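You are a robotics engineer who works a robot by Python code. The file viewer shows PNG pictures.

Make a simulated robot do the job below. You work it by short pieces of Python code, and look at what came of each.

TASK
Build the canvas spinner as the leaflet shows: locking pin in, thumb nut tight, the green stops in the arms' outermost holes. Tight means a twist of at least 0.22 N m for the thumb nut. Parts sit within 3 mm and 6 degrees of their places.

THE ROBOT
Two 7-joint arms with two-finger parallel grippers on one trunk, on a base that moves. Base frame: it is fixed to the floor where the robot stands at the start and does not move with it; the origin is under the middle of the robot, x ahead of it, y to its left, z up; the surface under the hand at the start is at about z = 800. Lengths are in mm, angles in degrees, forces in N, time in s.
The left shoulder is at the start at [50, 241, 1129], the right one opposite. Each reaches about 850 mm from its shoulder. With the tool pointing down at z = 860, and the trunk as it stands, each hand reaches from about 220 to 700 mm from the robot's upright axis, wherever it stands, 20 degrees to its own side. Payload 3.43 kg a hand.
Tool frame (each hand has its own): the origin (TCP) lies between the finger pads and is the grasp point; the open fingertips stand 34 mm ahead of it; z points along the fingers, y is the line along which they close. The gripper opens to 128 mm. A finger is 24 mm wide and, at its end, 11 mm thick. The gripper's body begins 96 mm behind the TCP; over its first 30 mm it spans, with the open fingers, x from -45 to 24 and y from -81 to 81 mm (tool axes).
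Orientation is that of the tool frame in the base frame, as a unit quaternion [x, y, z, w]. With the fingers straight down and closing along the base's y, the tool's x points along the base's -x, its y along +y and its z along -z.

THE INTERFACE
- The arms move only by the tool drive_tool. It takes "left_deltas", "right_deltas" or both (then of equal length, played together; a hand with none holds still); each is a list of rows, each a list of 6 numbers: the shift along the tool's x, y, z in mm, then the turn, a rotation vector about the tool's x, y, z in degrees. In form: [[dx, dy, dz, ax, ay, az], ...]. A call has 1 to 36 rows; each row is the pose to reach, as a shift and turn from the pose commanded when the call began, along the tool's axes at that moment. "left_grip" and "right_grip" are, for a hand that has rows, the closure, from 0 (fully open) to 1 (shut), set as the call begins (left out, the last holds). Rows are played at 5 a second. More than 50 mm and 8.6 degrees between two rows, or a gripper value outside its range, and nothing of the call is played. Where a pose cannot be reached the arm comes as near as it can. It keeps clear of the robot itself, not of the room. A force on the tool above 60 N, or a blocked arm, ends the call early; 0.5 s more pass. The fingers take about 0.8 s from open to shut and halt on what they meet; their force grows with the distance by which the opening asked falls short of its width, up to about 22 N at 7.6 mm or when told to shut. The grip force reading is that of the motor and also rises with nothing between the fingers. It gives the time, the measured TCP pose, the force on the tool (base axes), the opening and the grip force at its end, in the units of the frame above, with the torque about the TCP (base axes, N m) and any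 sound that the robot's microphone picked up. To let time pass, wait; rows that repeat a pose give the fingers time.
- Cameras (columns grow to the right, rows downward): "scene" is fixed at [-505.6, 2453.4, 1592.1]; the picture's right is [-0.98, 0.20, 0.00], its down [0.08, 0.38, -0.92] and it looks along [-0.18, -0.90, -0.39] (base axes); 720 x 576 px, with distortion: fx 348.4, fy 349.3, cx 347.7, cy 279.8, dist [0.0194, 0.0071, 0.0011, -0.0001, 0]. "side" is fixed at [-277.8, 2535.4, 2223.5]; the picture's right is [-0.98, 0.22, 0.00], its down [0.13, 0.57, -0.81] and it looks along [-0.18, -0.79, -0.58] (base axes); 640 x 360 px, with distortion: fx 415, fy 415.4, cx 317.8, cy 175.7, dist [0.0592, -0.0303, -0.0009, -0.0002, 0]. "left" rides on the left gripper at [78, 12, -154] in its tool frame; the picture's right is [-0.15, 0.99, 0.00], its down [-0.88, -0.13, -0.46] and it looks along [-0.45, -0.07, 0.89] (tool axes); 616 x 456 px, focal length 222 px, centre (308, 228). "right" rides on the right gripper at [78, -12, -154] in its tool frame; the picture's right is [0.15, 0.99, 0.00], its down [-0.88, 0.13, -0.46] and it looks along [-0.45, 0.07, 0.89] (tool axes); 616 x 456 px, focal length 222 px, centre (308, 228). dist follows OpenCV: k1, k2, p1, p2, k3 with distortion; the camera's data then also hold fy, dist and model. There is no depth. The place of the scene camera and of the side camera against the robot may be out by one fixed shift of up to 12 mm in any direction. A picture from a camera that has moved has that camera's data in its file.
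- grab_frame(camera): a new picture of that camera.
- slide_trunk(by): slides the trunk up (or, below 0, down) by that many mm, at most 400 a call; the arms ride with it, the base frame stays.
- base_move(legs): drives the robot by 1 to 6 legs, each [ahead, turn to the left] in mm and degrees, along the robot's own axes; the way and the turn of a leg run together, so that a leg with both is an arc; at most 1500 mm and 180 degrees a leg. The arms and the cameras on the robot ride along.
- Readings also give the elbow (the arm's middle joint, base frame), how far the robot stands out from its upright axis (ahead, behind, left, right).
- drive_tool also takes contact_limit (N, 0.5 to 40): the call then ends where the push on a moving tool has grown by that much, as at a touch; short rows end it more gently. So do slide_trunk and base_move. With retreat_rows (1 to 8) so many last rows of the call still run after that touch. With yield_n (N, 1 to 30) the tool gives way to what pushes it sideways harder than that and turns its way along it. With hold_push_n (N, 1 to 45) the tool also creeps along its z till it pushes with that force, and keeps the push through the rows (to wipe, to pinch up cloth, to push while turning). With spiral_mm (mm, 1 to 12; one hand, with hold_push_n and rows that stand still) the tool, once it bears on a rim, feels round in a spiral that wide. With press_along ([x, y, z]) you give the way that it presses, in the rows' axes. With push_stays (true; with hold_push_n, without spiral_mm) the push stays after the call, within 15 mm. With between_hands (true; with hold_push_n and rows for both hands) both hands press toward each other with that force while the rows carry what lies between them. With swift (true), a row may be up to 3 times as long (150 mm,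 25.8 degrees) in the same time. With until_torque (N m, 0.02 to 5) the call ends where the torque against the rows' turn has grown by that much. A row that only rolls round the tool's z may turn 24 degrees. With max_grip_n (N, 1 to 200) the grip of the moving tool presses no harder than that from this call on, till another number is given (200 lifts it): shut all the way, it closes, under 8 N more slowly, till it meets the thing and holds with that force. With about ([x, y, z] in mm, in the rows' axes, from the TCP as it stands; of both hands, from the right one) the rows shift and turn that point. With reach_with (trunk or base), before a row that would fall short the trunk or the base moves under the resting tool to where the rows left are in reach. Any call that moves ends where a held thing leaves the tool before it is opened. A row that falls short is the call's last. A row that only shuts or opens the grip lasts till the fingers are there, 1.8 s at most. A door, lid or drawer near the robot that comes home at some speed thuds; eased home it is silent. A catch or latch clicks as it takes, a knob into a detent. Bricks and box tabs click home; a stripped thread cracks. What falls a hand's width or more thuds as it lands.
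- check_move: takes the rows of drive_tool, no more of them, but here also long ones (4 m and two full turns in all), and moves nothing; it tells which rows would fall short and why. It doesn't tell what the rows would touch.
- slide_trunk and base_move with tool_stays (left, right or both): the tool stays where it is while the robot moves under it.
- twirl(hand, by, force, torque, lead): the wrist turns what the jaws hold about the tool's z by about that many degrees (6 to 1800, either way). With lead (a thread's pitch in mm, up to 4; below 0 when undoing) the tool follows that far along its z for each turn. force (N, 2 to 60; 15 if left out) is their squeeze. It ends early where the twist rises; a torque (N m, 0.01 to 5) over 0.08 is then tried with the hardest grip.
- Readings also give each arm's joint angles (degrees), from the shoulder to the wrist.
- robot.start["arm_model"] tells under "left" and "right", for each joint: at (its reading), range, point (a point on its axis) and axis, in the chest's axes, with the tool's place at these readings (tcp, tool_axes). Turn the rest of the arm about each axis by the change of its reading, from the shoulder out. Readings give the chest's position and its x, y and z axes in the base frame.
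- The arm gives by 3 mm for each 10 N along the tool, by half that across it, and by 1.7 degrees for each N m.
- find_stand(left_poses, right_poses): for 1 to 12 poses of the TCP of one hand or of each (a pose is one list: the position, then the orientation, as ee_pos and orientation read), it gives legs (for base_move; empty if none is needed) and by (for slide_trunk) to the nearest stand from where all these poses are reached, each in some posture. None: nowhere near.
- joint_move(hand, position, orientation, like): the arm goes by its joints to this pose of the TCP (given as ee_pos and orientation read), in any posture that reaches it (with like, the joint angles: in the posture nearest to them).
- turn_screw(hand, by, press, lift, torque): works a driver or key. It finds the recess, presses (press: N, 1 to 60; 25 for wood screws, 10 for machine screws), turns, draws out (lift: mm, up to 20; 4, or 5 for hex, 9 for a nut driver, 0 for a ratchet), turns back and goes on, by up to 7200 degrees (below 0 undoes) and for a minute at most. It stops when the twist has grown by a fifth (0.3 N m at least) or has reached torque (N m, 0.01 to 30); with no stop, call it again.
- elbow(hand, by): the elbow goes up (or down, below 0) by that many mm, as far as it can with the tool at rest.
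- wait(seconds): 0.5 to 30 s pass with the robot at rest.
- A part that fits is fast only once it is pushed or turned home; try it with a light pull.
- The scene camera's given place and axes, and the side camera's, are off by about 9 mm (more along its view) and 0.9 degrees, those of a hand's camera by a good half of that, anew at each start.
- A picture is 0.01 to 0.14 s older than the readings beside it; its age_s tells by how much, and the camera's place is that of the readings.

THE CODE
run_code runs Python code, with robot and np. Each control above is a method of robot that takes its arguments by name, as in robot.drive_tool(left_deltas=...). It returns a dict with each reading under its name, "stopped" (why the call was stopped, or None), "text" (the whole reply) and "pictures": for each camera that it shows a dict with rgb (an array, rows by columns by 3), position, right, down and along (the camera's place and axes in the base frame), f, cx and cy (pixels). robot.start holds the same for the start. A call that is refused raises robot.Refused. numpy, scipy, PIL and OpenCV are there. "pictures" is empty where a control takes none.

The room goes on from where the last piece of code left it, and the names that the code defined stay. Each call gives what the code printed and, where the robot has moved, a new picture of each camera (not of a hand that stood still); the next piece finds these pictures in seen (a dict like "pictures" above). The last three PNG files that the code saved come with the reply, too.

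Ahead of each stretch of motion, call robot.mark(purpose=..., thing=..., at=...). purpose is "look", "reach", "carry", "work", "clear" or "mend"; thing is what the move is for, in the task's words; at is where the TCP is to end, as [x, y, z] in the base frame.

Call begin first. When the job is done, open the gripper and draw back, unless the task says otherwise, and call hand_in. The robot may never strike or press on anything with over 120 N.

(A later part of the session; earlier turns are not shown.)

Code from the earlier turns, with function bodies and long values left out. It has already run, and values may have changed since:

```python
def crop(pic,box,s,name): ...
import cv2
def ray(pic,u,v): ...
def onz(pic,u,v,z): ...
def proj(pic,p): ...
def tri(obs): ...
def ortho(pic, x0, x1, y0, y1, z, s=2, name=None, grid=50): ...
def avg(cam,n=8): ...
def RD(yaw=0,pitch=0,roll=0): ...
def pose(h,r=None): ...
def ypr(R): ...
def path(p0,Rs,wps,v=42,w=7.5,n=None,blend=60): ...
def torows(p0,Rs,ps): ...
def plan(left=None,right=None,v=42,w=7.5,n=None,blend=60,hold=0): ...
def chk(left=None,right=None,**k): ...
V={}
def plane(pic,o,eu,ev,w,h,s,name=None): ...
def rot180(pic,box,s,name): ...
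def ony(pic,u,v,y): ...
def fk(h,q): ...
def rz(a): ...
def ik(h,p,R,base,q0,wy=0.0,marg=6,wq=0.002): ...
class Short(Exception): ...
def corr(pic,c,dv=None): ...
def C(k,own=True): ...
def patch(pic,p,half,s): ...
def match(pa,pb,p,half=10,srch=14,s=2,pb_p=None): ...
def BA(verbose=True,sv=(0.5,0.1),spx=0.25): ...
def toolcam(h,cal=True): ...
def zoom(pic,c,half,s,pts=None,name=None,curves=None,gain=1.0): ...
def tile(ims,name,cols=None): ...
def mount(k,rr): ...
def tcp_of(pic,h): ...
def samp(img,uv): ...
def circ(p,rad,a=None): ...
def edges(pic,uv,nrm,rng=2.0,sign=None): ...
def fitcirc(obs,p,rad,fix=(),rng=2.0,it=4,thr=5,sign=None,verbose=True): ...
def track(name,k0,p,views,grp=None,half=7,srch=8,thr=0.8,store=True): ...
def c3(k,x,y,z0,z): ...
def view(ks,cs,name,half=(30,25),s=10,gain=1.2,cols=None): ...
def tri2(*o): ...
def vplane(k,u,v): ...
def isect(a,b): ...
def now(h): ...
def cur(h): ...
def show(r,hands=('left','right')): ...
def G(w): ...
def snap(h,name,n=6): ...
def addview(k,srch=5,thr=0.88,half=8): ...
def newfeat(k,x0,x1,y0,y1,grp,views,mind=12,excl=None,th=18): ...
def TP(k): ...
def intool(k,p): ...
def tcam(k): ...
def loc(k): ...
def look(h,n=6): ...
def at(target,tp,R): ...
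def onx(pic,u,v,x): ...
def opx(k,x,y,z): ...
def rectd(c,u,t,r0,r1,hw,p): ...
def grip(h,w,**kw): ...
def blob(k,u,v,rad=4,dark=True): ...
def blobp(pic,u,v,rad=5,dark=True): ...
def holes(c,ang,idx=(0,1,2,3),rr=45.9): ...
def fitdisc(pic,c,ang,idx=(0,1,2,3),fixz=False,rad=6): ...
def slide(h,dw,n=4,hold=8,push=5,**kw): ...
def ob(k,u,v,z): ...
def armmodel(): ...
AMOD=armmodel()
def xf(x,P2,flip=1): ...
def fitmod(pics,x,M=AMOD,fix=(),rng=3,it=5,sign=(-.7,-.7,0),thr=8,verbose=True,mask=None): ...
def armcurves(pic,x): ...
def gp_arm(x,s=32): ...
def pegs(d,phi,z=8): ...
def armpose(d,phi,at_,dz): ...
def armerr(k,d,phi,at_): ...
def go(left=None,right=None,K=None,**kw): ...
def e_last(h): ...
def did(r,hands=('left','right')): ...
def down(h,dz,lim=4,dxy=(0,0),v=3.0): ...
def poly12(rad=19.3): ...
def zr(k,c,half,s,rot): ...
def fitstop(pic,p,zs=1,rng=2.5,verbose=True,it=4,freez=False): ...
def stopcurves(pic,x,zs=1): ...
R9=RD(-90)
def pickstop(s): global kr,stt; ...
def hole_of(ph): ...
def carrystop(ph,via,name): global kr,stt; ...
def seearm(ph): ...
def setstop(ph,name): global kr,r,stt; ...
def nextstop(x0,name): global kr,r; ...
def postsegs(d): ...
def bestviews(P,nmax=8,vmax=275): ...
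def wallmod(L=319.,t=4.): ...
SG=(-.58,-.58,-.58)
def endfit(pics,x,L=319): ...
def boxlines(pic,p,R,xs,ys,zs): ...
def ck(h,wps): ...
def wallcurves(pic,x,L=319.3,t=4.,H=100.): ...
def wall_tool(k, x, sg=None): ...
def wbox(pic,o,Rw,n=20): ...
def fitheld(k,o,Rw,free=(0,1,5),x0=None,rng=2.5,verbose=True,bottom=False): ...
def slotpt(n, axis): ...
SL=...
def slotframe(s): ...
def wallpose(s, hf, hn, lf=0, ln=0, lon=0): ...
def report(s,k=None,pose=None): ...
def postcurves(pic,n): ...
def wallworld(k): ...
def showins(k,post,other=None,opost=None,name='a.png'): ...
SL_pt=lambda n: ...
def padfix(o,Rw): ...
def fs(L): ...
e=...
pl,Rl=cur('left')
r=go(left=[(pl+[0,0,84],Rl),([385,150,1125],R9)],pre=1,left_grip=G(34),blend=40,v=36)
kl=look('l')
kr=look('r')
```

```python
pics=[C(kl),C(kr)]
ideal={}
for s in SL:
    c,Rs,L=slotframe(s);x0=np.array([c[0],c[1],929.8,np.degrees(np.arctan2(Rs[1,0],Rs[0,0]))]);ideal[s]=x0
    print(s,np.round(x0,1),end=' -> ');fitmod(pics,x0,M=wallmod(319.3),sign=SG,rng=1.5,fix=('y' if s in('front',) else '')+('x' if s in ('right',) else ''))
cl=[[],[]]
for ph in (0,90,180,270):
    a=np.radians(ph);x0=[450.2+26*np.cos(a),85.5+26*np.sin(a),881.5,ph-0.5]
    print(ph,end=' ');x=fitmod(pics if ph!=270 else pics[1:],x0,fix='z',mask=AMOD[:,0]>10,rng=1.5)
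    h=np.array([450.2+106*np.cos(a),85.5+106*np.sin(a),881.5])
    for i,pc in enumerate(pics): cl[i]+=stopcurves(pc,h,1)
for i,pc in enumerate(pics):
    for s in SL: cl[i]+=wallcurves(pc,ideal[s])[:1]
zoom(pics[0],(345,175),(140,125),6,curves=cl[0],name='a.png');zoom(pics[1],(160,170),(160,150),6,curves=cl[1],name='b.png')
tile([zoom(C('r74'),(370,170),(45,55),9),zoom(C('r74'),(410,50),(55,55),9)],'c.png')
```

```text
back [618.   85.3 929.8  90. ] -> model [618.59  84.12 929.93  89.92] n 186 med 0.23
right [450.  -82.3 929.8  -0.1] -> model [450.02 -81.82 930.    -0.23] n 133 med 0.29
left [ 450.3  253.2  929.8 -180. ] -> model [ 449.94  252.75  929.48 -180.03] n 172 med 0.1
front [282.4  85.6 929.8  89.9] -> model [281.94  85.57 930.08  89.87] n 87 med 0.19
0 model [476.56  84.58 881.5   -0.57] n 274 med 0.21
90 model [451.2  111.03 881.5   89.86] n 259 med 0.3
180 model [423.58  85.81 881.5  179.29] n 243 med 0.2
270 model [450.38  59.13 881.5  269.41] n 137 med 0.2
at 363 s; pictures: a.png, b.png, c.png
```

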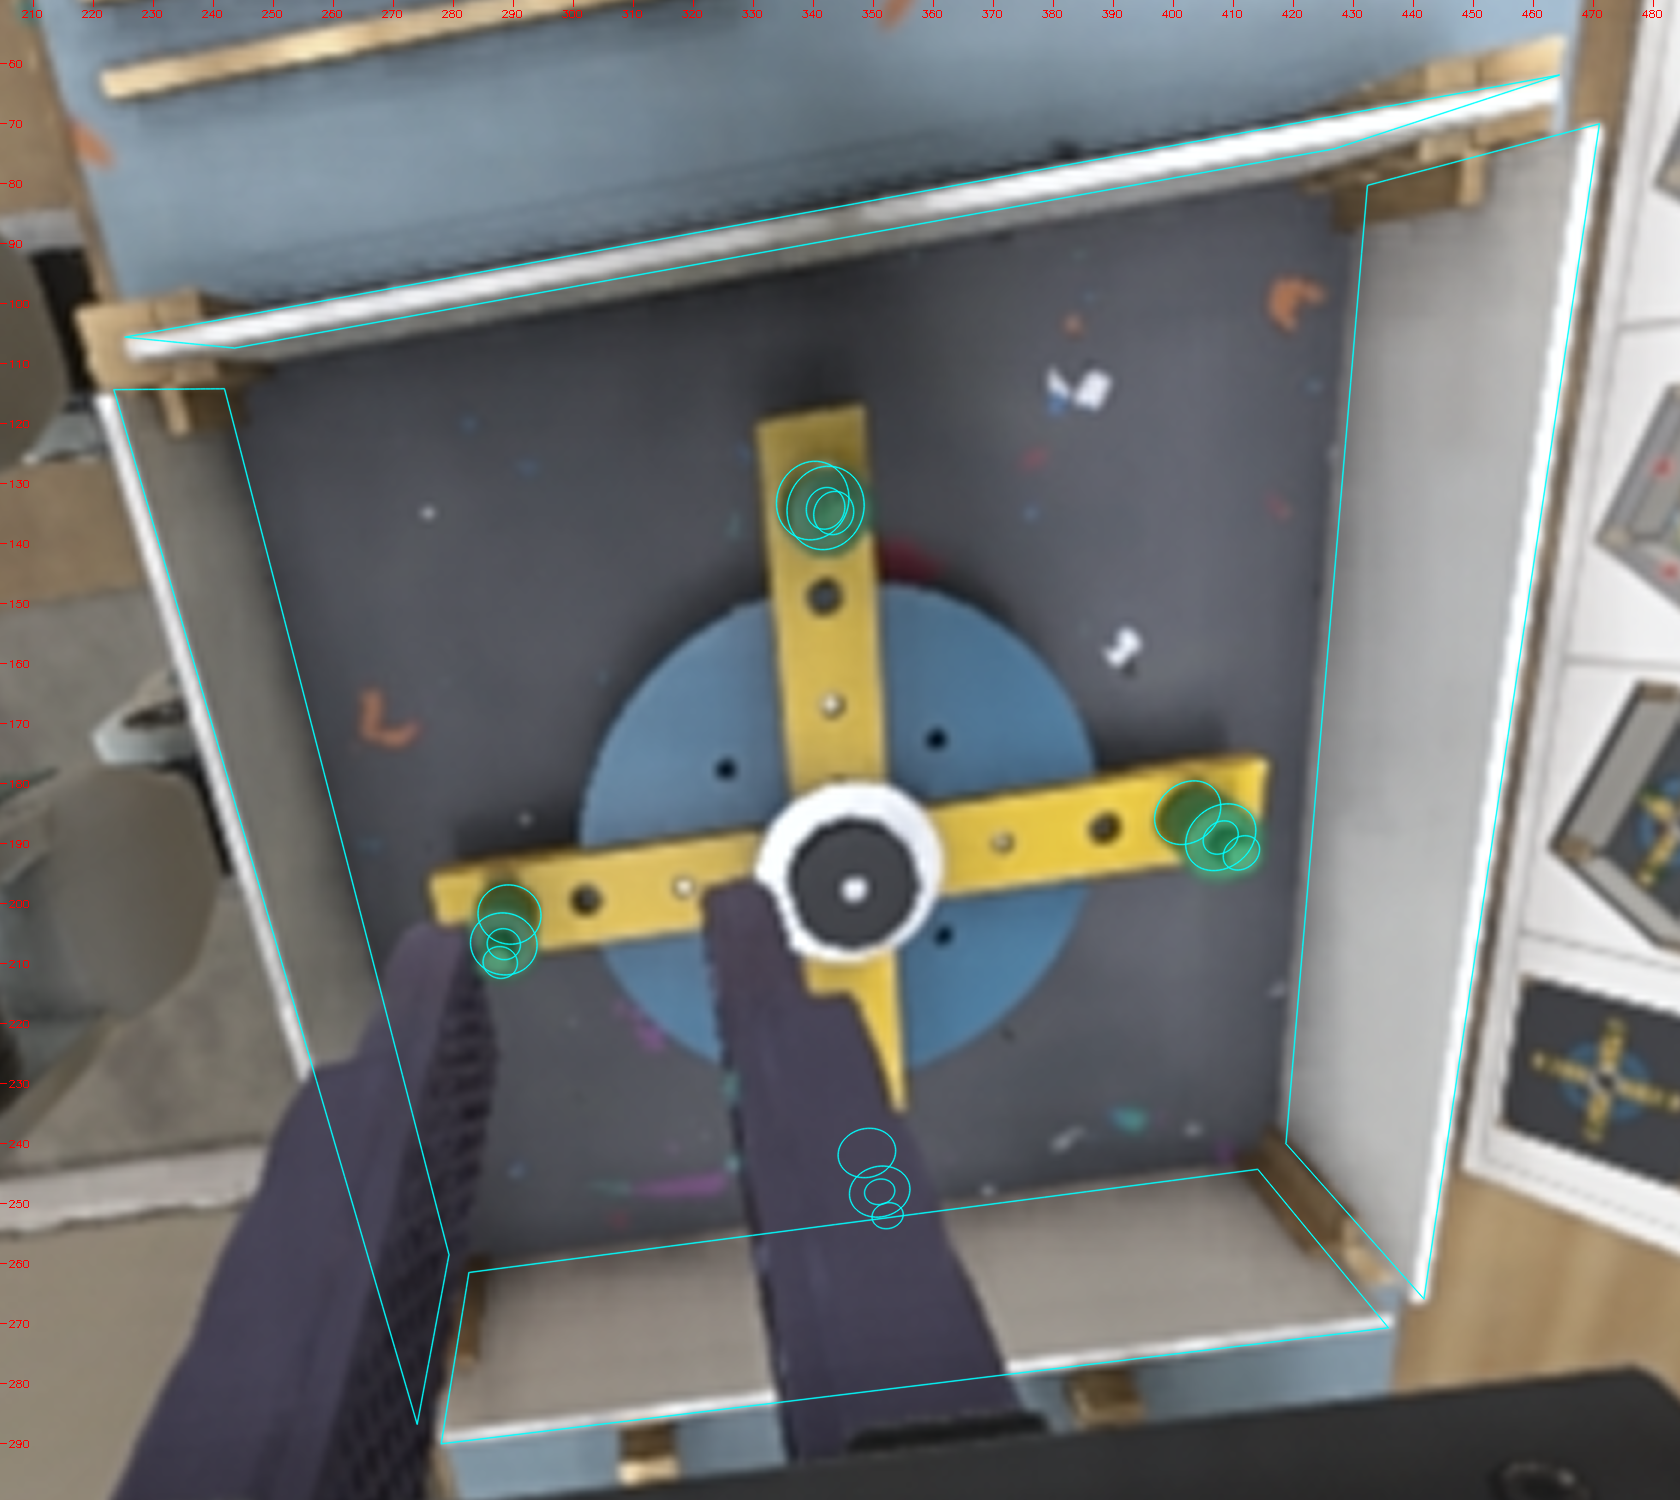

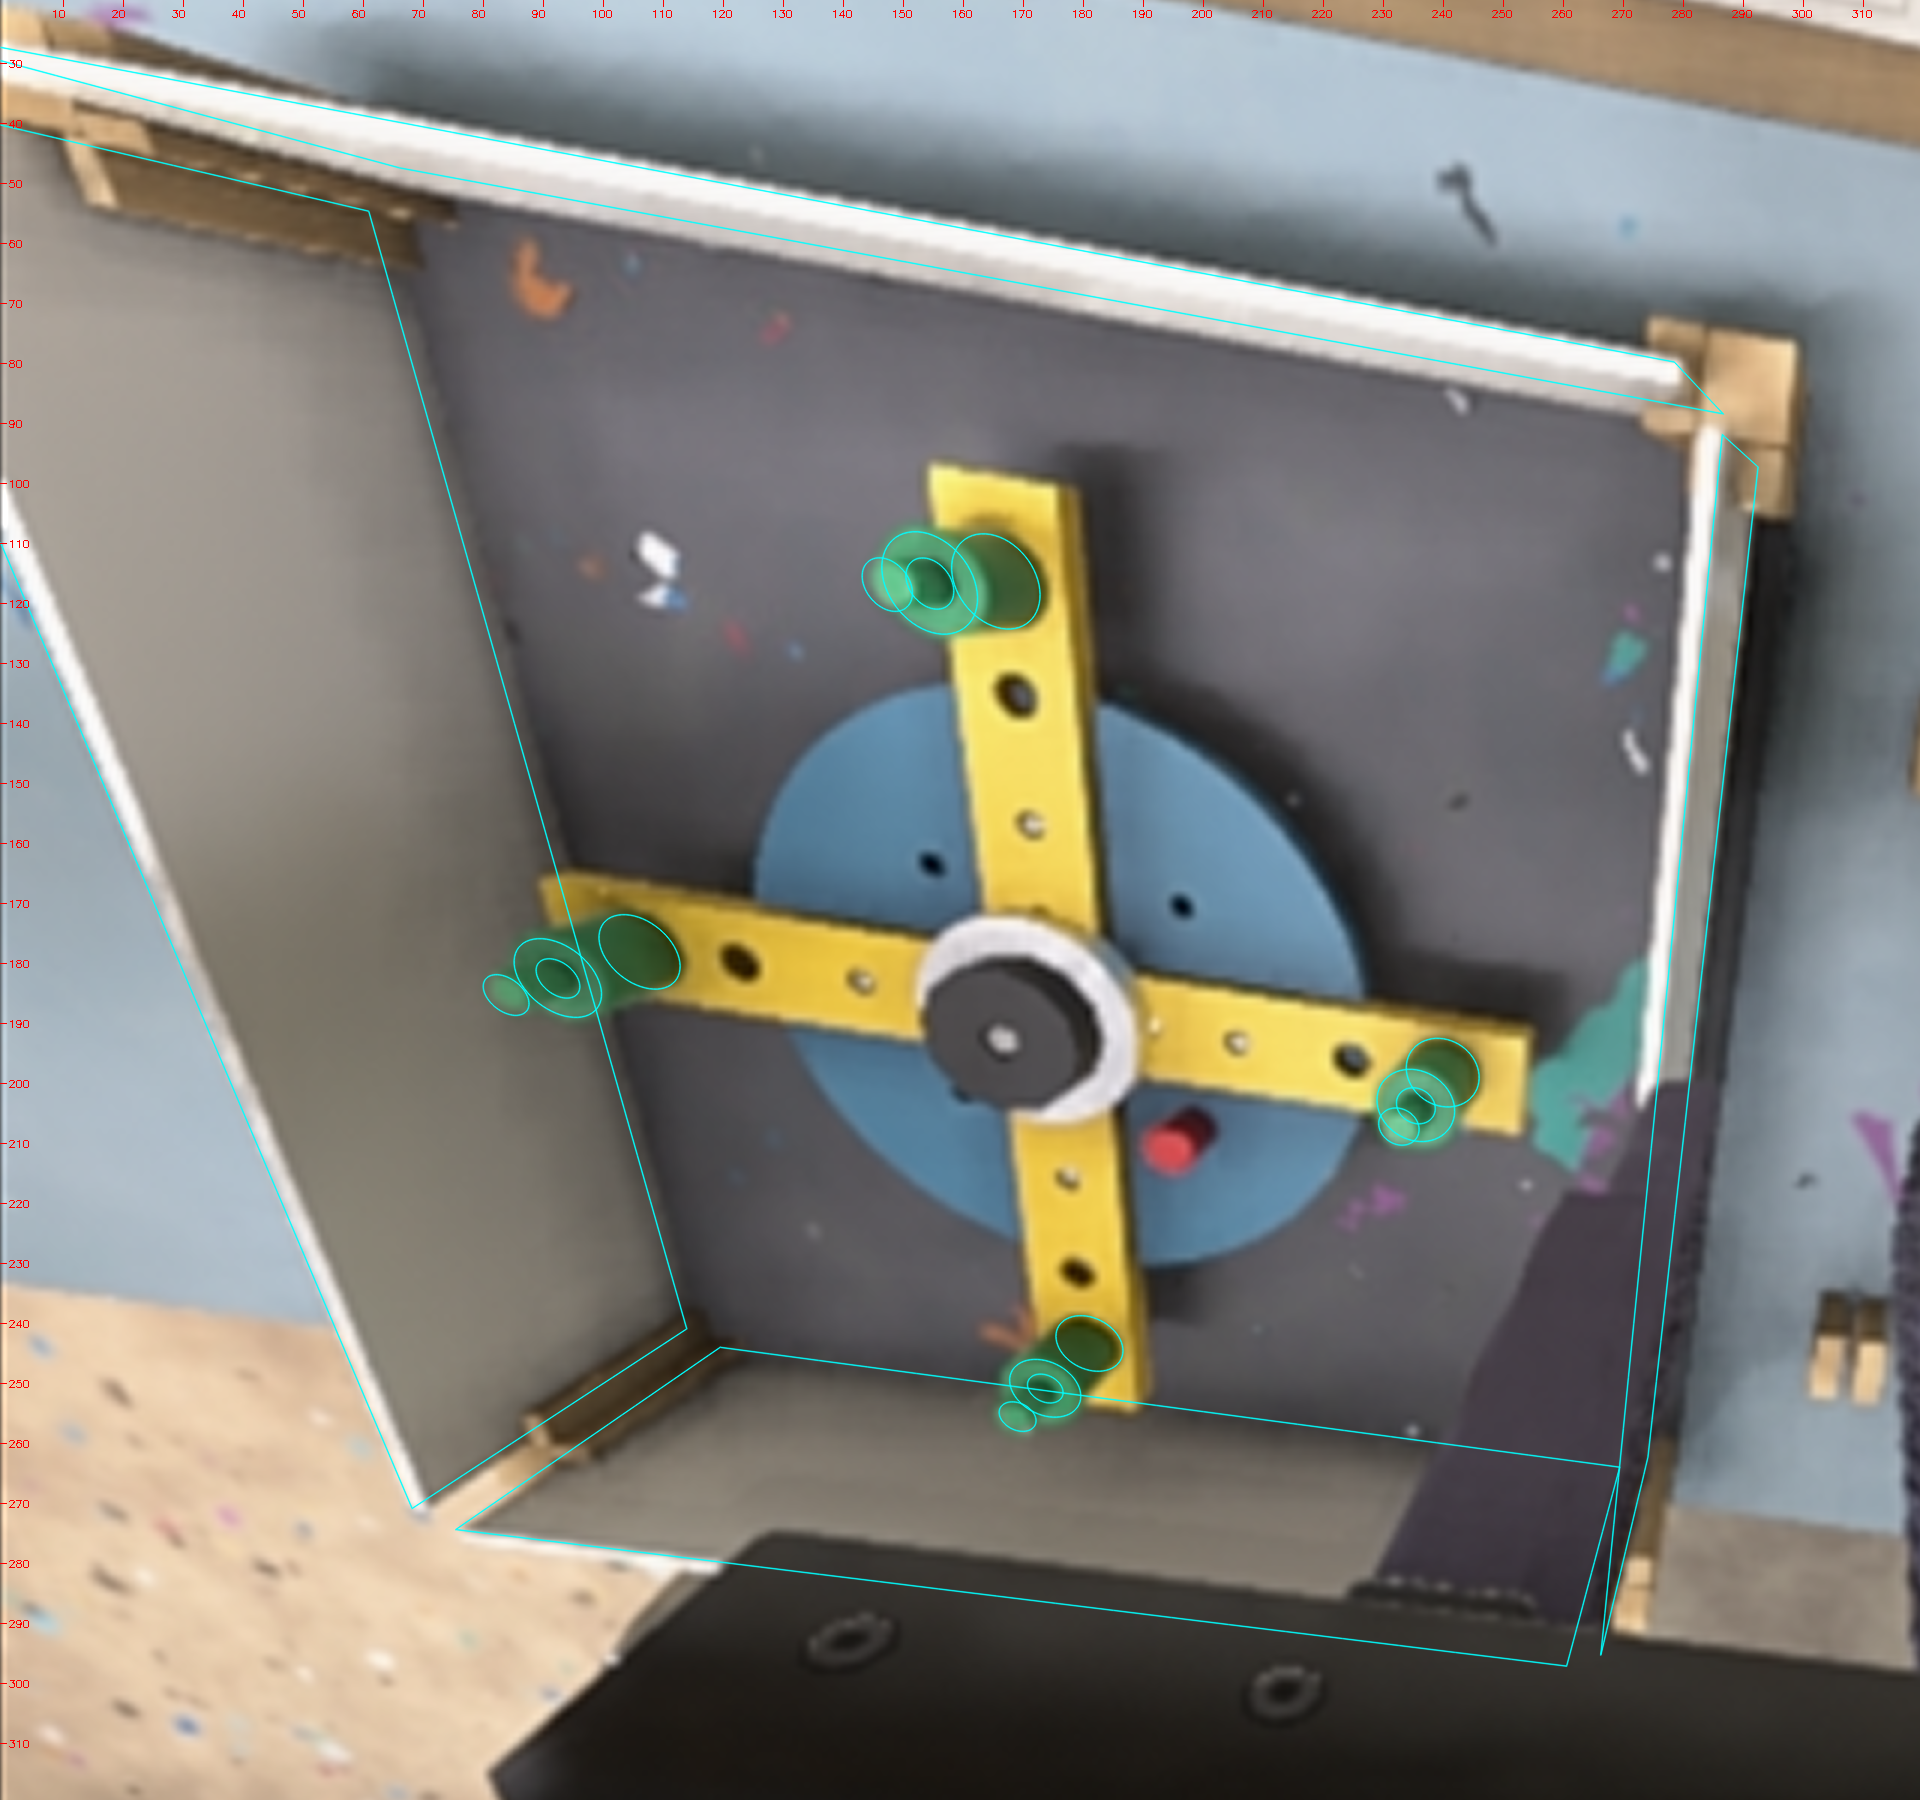

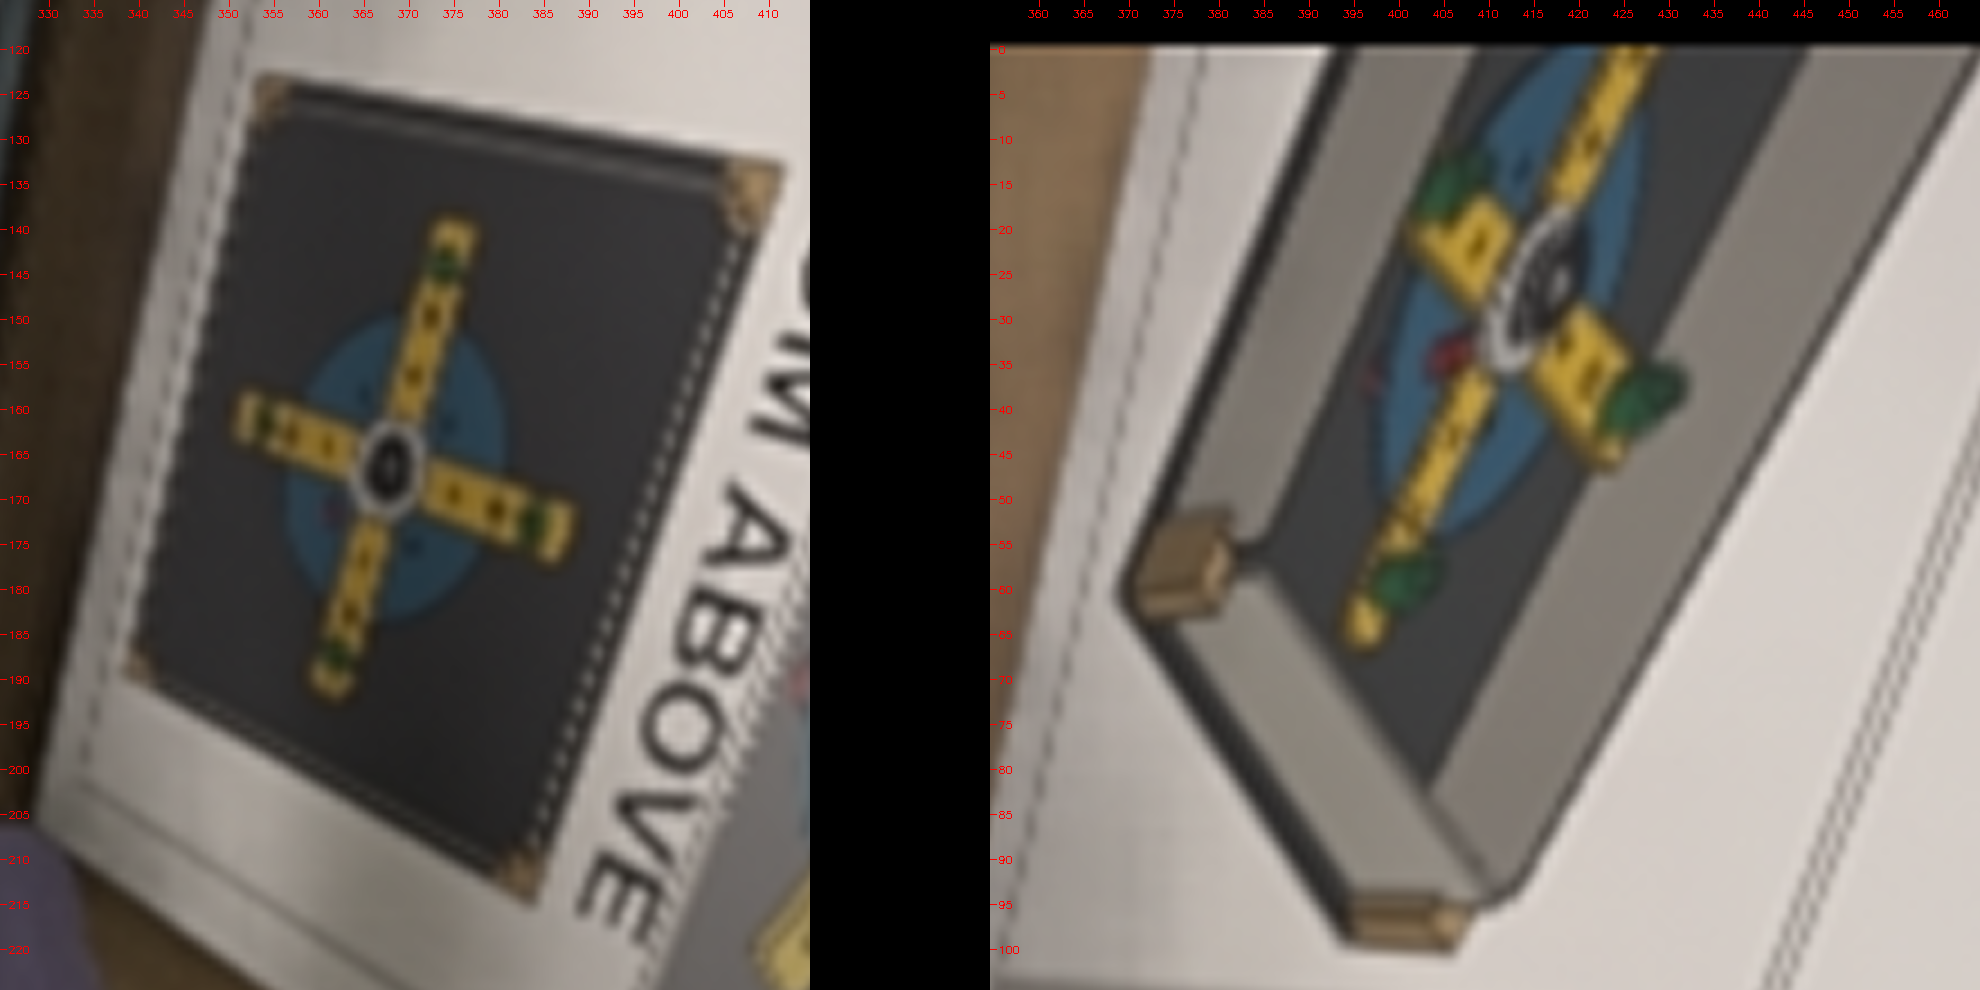

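Request:
hand_in()

```text
Handed in.
```

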